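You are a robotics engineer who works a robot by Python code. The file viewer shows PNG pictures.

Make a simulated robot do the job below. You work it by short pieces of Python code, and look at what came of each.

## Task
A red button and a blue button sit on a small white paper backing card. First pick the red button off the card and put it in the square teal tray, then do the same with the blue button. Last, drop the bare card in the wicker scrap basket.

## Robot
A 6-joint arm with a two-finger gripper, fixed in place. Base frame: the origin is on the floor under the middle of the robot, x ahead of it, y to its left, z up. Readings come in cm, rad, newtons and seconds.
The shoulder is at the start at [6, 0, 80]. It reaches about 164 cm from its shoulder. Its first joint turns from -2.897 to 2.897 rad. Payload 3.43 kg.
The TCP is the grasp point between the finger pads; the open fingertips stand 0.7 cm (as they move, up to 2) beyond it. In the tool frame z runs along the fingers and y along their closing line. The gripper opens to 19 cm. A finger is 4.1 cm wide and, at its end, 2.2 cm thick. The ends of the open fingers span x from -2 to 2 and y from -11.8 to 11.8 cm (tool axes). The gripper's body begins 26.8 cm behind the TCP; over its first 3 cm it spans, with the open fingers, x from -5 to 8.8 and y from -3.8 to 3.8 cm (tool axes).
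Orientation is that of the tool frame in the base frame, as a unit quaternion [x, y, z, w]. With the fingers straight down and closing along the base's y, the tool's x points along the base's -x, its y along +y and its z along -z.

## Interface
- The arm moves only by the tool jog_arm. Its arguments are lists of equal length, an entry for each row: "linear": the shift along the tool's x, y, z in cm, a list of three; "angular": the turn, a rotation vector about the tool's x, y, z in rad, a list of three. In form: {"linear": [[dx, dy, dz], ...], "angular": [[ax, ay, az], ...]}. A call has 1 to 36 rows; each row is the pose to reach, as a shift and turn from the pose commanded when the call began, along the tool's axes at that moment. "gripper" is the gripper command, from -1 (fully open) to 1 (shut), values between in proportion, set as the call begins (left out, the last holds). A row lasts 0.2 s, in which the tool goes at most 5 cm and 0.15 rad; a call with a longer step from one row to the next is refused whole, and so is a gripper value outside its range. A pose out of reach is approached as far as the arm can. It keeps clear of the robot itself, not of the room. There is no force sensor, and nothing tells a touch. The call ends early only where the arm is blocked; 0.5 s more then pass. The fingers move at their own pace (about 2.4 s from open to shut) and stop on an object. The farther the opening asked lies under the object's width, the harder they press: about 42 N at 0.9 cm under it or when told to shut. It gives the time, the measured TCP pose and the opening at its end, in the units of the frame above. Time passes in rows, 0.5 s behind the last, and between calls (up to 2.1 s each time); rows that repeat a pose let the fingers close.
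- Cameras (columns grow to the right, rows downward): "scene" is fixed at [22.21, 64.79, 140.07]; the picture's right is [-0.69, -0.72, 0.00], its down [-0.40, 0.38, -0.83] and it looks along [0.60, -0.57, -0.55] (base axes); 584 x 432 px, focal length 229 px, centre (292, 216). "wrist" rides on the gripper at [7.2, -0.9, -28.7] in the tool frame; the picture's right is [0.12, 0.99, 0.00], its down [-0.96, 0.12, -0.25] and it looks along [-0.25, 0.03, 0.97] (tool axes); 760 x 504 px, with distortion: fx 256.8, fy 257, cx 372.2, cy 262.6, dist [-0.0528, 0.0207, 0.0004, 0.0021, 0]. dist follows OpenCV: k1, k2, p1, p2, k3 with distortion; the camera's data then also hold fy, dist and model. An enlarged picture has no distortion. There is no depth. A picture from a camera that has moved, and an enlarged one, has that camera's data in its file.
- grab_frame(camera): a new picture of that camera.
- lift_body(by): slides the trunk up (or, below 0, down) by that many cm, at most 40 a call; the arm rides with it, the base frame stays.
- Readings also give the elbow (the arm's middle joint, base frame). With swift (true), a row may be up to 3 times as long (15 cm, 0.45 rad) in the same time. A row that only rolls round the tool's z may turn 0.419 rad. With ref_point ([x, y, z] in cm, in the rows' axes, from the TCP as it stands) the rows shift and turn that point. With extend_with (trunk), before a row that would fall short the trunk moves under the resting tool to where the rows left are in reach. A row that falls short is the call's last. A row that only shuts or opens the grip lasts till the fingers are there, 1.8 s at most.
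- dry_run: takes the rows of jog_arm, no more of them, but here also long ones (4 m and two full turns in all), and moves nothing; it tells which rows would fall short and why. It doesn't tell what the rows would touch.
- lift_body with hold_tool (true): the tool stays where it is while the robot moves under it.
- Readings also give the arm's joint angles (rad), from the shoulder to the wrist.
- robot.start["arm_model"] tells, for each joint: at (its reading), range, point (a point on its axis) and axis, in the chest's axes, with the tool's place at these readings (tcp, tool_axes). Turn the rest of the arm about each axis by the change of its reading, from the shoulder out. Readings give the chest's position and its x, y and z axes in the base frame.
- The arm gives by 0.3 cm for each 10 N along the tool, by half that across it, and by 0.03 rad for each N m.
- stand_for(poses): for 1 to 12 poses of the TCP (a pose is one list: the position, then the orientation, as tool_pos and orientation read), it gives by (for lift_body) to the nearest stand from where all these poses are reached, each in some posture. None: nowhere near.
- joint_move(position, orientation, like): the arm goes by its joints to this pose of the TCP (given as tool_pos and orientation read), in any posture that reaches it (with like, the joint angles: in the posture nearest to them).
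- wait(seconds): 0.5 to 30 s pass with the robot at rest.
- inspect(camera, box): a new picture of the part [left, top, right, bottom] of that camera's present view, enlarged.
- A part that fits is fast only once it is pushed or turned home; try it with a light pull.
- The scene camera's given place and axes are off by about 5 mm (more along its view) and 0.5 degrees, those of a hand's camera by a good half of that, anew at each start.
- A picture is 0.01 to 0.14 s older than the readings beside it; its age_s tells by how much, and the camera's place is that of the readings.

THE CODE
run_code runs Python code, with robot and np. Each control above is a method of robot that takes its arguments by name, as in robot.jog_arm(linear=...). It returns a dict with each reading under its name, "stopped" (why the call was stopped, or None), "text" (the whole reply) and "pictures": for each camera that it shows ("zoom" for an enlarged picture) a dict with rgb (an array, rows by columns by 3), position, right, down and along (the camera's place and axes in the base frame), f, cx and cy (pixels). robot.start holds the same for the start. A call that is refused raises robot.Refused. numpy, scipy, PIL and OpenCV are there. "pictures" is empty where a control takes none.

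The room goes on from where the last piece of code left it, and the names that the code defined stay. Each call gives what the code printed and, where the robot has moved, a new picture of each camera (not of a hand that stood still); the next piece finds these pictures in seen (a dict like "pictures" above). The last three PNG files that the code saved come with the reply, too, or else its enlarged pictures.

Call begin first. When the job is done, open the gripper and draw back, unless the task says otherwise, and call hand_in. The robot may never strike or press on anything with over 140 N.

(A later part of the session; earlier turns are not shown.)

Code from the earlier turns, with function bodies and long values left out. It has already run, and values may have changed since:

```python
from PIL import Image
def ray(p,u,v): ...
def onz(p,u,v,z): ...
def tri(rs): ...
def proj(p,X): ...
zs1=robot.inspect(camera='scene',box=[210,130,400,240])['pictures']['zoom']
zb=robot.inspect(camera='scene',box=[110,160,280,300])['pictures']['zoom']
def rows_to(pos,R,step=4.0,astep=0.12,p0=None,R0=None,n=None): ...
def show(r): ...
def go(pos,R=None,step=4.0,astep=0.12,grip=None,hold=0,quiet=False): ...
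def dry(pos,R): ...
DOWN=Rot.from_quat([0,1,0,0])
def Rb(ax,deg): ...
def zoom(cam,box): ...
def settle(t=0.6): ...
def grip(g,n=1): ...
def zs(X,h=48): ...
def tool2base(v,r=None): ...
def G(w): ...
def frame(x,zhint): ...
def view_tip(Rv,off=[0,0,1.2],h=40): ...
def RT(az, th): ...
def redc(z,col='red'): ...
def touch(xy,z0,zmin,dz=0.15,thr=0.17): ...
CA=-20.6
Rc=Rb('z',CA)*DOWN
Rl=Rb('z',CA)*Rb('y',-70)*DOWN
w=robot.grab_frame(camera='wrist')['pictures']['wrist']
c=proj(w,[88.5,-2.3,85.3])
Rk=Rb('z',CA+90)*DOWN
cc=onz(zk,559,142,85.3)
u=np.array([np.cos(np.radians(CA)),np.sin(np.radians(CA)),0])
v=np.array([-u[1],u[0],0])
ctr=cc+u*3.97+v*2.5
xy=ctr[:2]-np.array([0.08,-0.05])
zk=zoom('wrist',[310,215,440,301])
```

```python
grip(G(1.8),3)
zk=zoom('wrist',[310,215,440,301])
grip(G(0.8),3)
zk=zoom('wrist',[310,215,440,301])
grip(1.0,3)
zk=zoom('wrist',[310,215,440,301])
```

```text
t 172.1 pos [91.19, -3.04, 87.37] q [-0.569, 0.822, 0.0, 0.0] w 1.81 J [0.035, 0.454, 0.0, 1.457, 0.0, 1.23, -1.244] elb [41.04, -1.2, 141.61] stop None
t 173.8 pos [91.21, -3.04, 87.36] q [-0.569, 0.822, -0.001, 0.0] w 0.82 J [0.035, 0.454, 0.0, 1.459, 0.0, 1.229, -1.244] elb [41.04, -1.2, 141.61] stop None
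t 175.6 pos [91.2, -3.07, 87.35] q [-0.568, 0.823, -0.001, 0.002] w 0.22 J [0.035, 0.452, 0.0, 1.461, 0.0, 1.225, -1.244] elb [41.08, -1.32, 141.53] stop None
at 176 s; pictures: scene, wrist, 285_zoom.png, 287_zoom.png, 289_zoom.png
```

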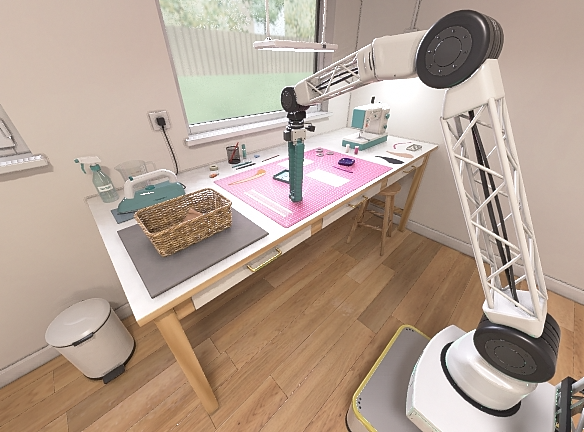

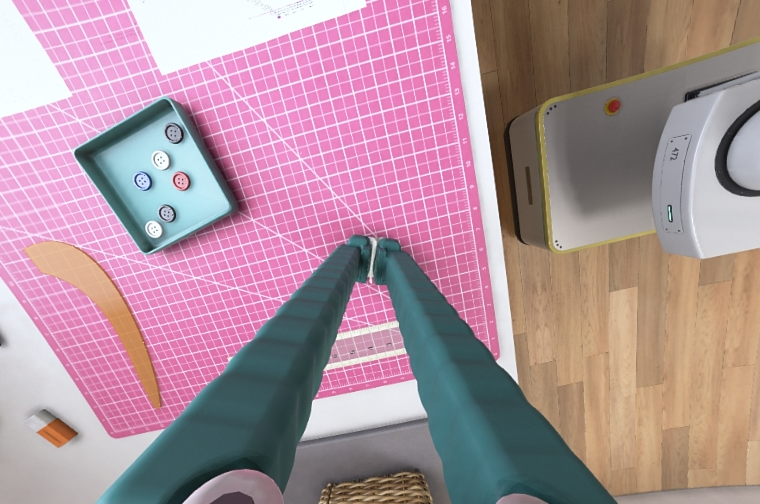

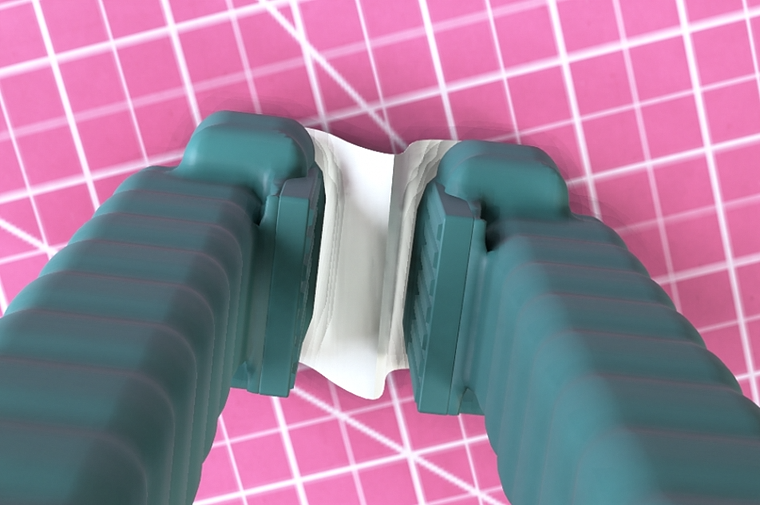

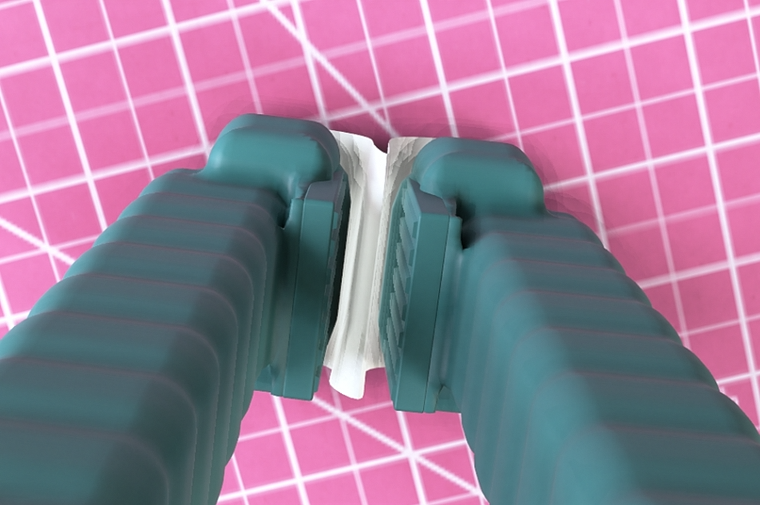

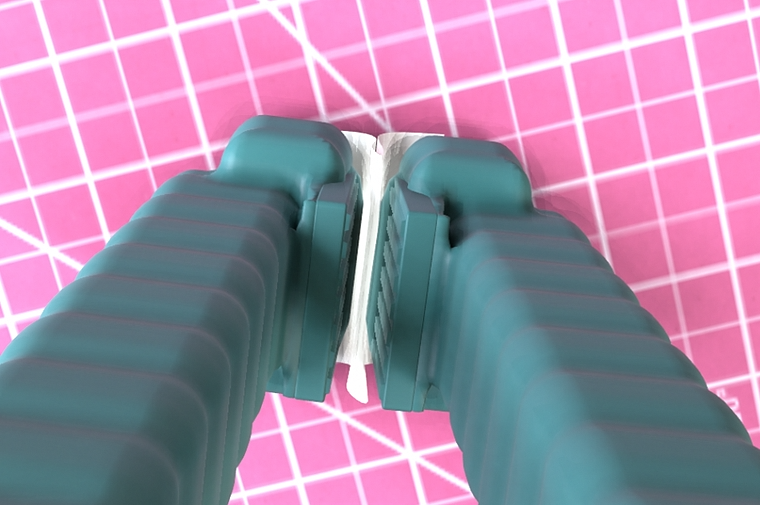

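```python
r=go([*xy,90],step=0.6,hold=1)
r=go([*xy,97],step=2,hold=1)
zks=zs([91,-3,93],30)
r=go([91,5,109],Rb('z',45)*DOWN,step=3,astep=0.1);r=settle()
```

```text
t 179.9 pos [91.24, -2.92, 89.92] q [-0.568, 0.823, -0.001, 0.0] w 0.2 J [0.033, 0.445, 0.0, 1.421, 0.0, 1.274, -1.243] elb [41.02, -0.95, 141.53] stop None
t 181.5 pos [91.06, -2.94, 96.91] q [-0.569, 0.822, 0.0, 0.0] w 0.25 J [0.035, 0.429, 0.0, 1.309, 0.0, 1.403, -1.244] elb [39.68, -1.21, 142.37] stop None
t 183.4 pos [91.05, 4.9, 108.91] q [-0.382, 0.924, 0.001, 0.001] w 0.25 J [-0.058, 0.438, 0.0, 1.061, 0.0, 1.641, -0.726] elb [40.18, 1.99, 142.03] stop None
t 184.1 pos [90.99, 4.91, 109.05] q [-0.382, 0.924, 0.001, 0.001] w 0.11 J [-0.056, 0.438, 0.0, 1.059, 0.002, 1.642, -0.728] elb [40.18, 1.99, 142.03] stop None
at 184 s; pictures: scene, wrist, 293_zoom.png
```

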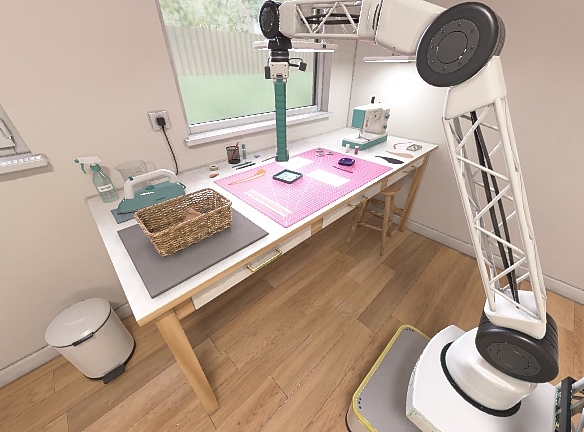

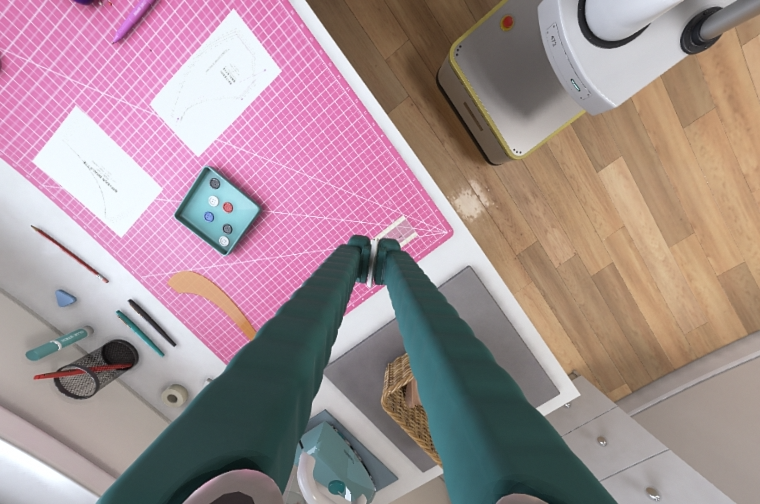

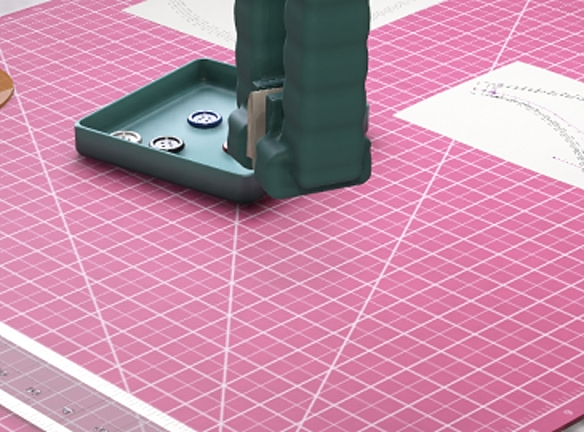

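```python
zk=zoom('wrist',[330,225,420,295])
w0=dict(robot.start['pictures']['wrist']);w0['position']=np.array(w0['position'])+np.array([88.1,-0.42,103.06])-np.array(robot.start['tool_pos'])
for a,b in [((402,135),(543,283)),((152,232),(757,311)),((108,168),(706,408))]:
    print(tri([ray(zb,*a),ray(w0,*b)]))
for a in [(402,135),(152,232),(108,168),(340,90)]: print(onz(zb,*a,99.5))
```

```text
(array([92.019, 28.523, 94.362]), [1.961, 1.961])
(array([90.775, 58.21 , 96.699]), [0.572, 0.572])
(array([108.151,  58.282,  96.498]), [0.04, 0.04])
[86.822 32.767 99.5  ]
[87.282 58.776 99.5  ]
[102.15   58.725  99.5  ]
[102.045  32.527  99.5  ]
at 186 s; pictures: 297_zoom.png
```

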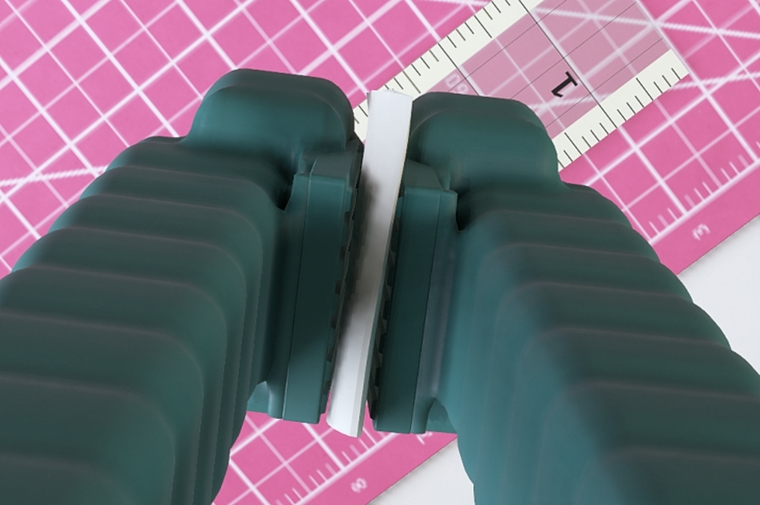

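```python
r=go([98.5,45,105],Rb('z',0)*DOWN,step=3.5,astep=0.1)
zk=zoom('wrist',[330,225,420,295])
zks=zs([98.5,45,100],50)
```

```text
t 191.7 pos [98.77, 45.06, 104.63] q [0.002, 1.0, 0.001, 0.001] w 0.27 J [-0.452, 0.908, 0.0, 0.222, 0.0, 2.009, 0.454] elb [58.5, 25.8, 119.85] stop None
at 192 s; pictures: scene, wrist, 299_zoom.png, 300_zoom.png
```

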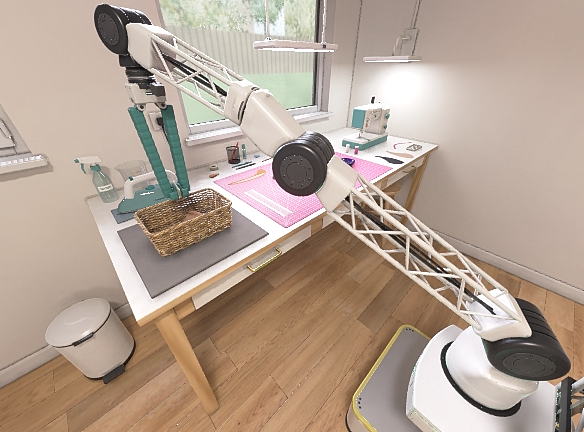

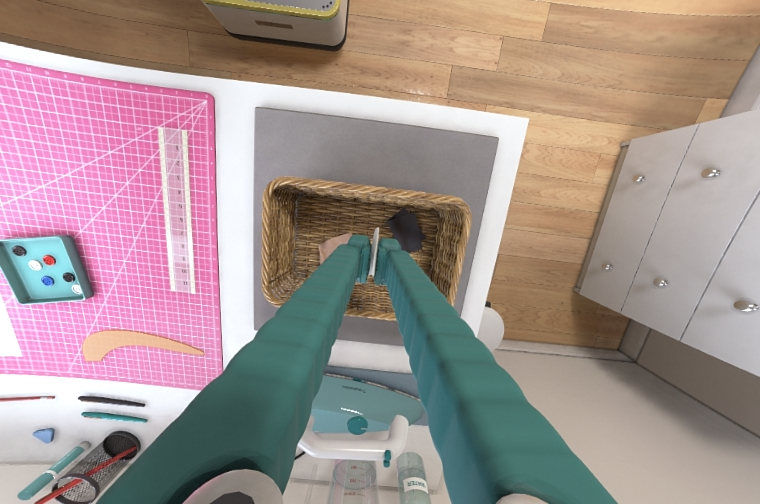

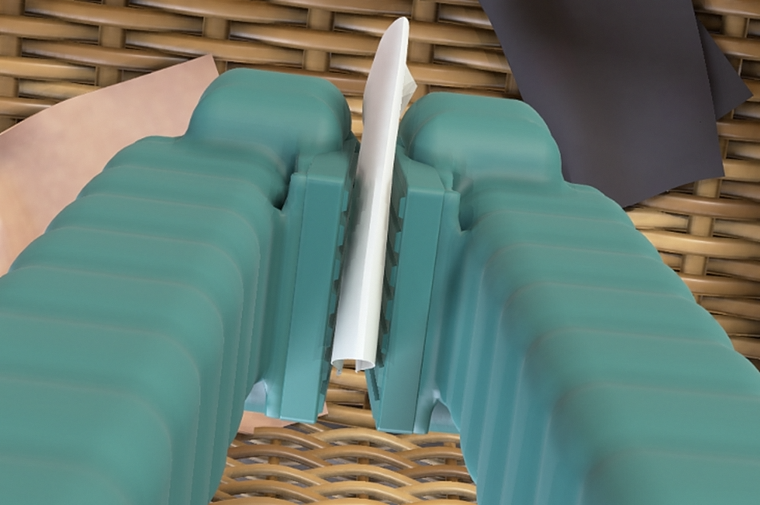

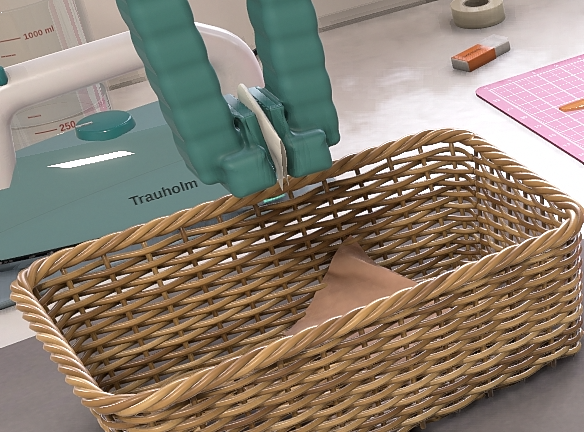

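```python
r=go([99.5,45.5,95.5],step=2.5,hold=1)
grip(G(9),4); r=settle(1.0)
zk=zoom('wrist',[290,195,470,315])
r=go([98,45,104],step=2,hold=1); r=settle(1.0)
zk=zoom('wrist',[290,195,470,315])
```

```text
t 195.8 pos [99.78, 45.64, 95.18] q [0.002, 1.0, 0.001, 0.0] w 0.06 J [-0.452, 0.794, 0.0, 0.667, 0.002, 1.681, 0.454] elb [54.34, 23.33, 126.41] stop None
t 198.0 pos [99.8, 45.6, 95.15] q [0.001, 1.0, 0.001, -0.001] w 8.97 J [-0.452, 0.796, 0.0, 0.665, 0.002, 1.681, 0.454] elb [54.47, 23.47, 126.2] stop None
t 199.0 pos [99.8, 45.6, 95.15] q [0.001, 1.0, 0.001, -0.001] w 8.97 J [-0.452, 0.796, 0.0, 0.665, 0.002, 1.681, 0.454] elb [54.47, 23.47, 126.2] stop None
t 200.6 pos [98.18, 45.24, 103.73] q [0.001, 1.0, 0.0, 0.001] w 8.97 J [-0.456, 0.836, 0.0, 0.405, 0.002, 1.899, 0.457] elb [56.02, 24.56, 124.12] stop None
t 201.6 pos [98.18, 45.23, 103.7] q [0.001, 1.0, 0.001, -0.001] w 8.97 J [-0.456, 0.84, 0.0, 0.398, 0.002, 1.904, 0.457] elb [56.49, 24.61, 123.7] stop None
at 202 s; pictures: scene, wrist, 305_zoom.png, 308_zoom.png
```

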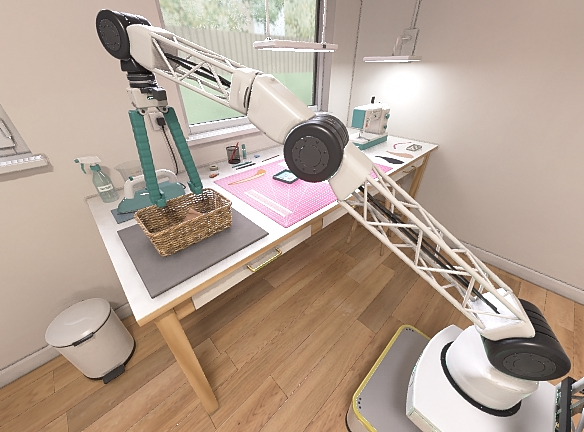

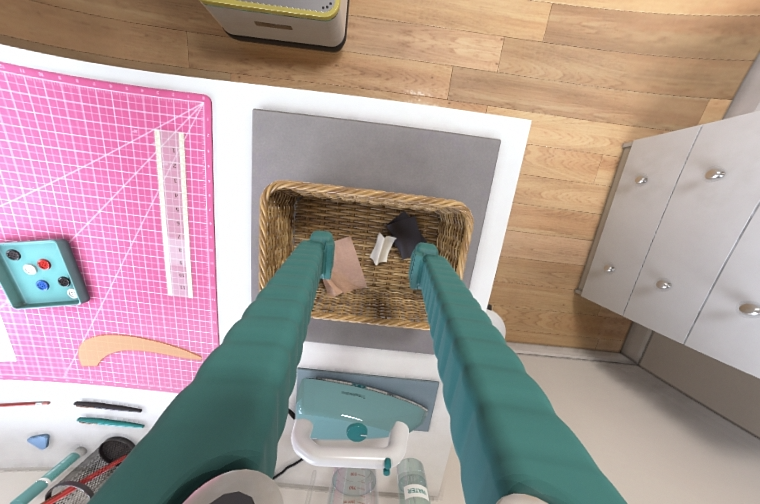

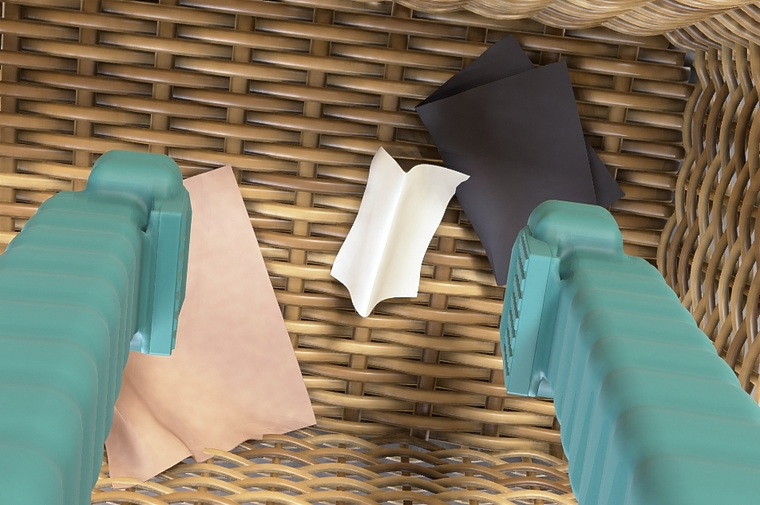

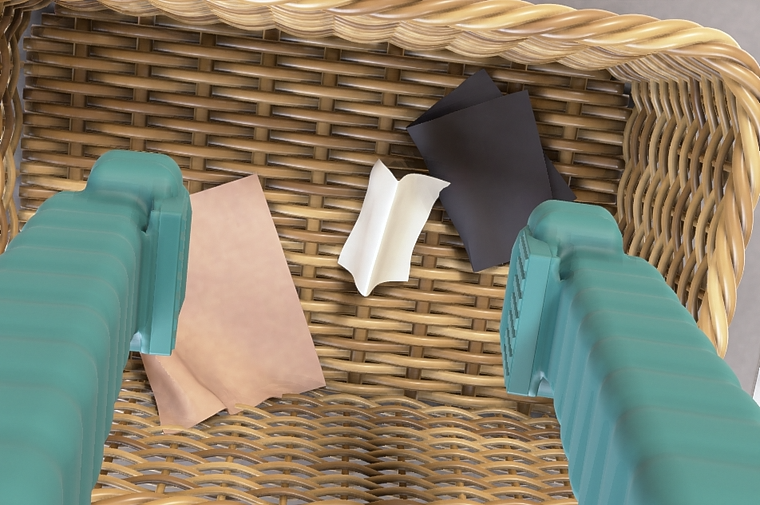

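```python
r=go([88,38,110],step=3)
r=go([65,0,117],step=4,grip=-1.0)
r=go([55,-35,120],step=4,hold=2); r=settle(1.0)
f1=zoom('scene',[210,130,400,240])
f2=zoom('scene',[262,160,312,197])
f3=zoom('scene',[110,160,280,300])
Image.fromarray(np.vstack([zs1['rgb'],f1['rgb']])).save('cmp_mat.png')
Image.fromarray(np.vstack([zb['rgb'],f3['rgb']])).save('cmp_basket.png')
Image.fromarray(f2['rgb']).save('tray.png')
print(onz(f1,243,203,87.4)-onz(zs1,243,203,87.4))
```

```text
t 203.1 pos [88.61, 38.17, 109.71] q [0.0, 1.0, 0.001, 0.001] w 8.97 J [-0.433, 0.552, 0.0, 0.852, 0.002, 1.737, 0.435] elb [43.41, 17.2, 137.94] stop None
t 206.0 pos [64.7, -0.06, 116.59] q [0.0, 1.0, 0.003, 0.004] w 18.99 J [0.009, 0.038, 0.0, 1.478, 0.009, 1.616, -0.009] elb [13.27, -0.11, 150.81] stop None
t 208.6 pos [54.97, -34.62, 119.22] q [0.0, 1.0, 0.004, 0.003] w 18.99 J [0.621, 0.068, 0.0, 1.395, 0.009, 1.677, -0.621] elb [13.93, -5.76, 150.44] stop None
t 209.6 pos [54.97, -34.62, 119.2] q [0.001, 1.0, 0.0, 0.001] w 18.99 J [0.618, 0.066, 0.0, 1.396, 0.003, 1.676, -0.618] elb [13.74, -5.64, 150.65] stop None
[0. 0. 0.]
at 210 s; pictures: scene, wrist, cmp_mat.png, cmp_basket.png, tray.png
```

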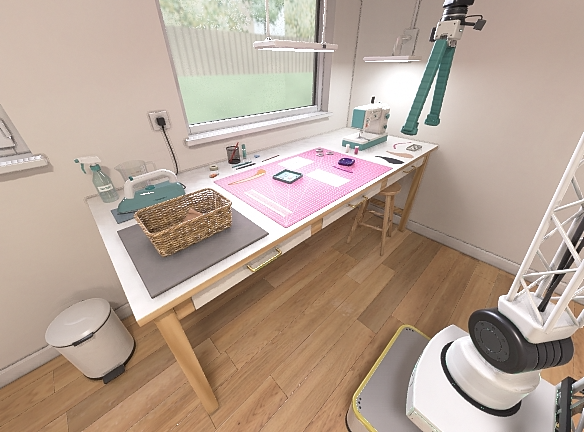

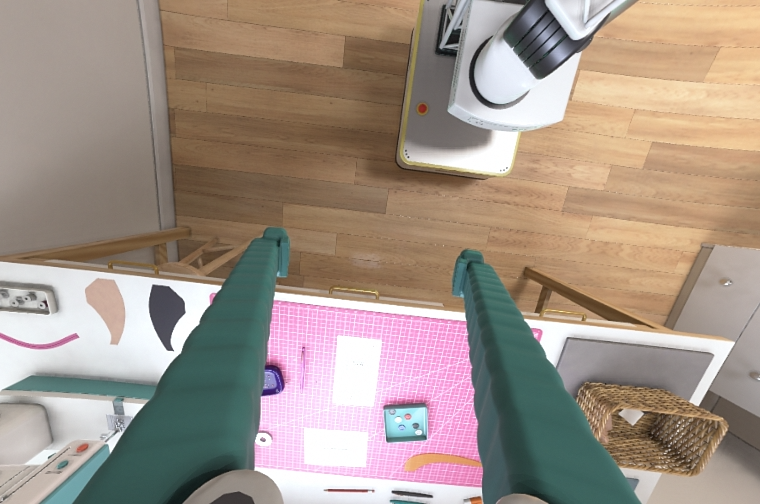

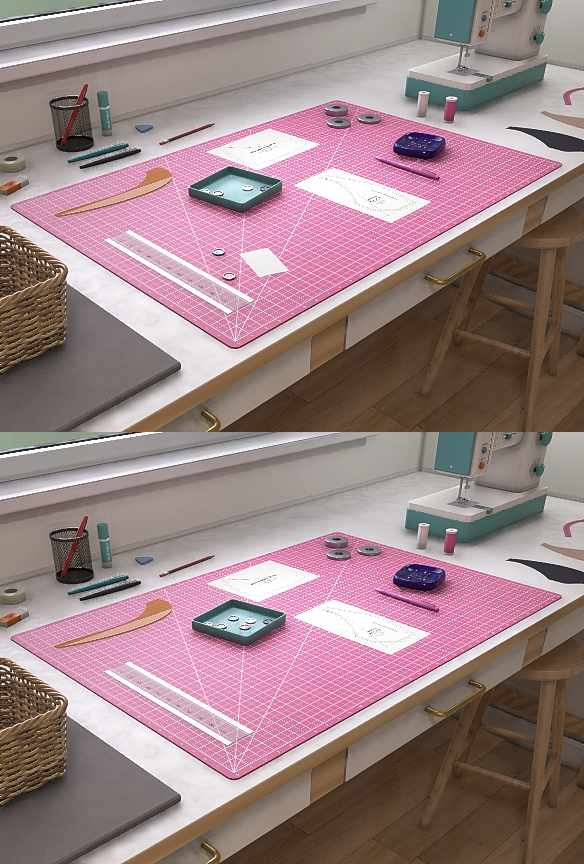

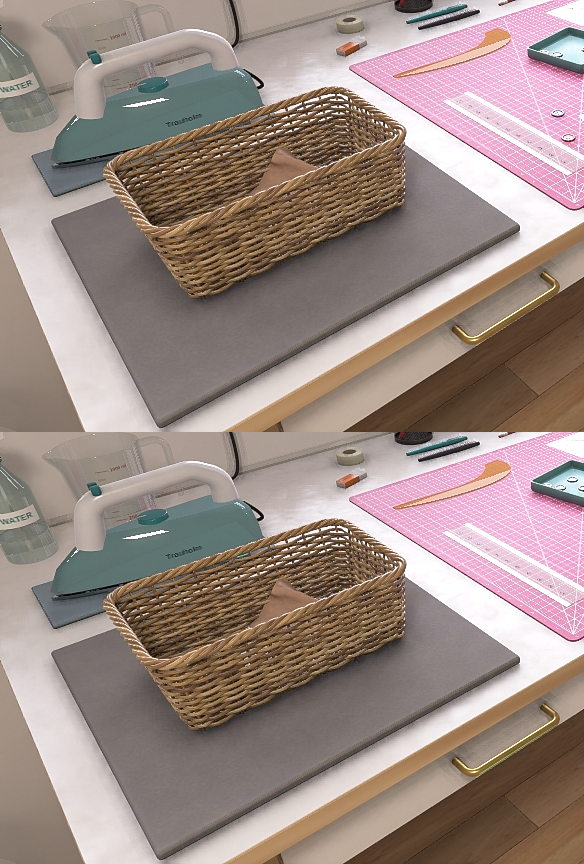

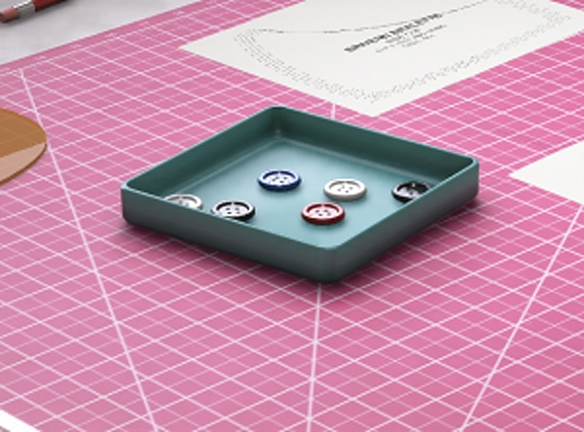

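Request:
hand_in()

```text
Handed in.
```

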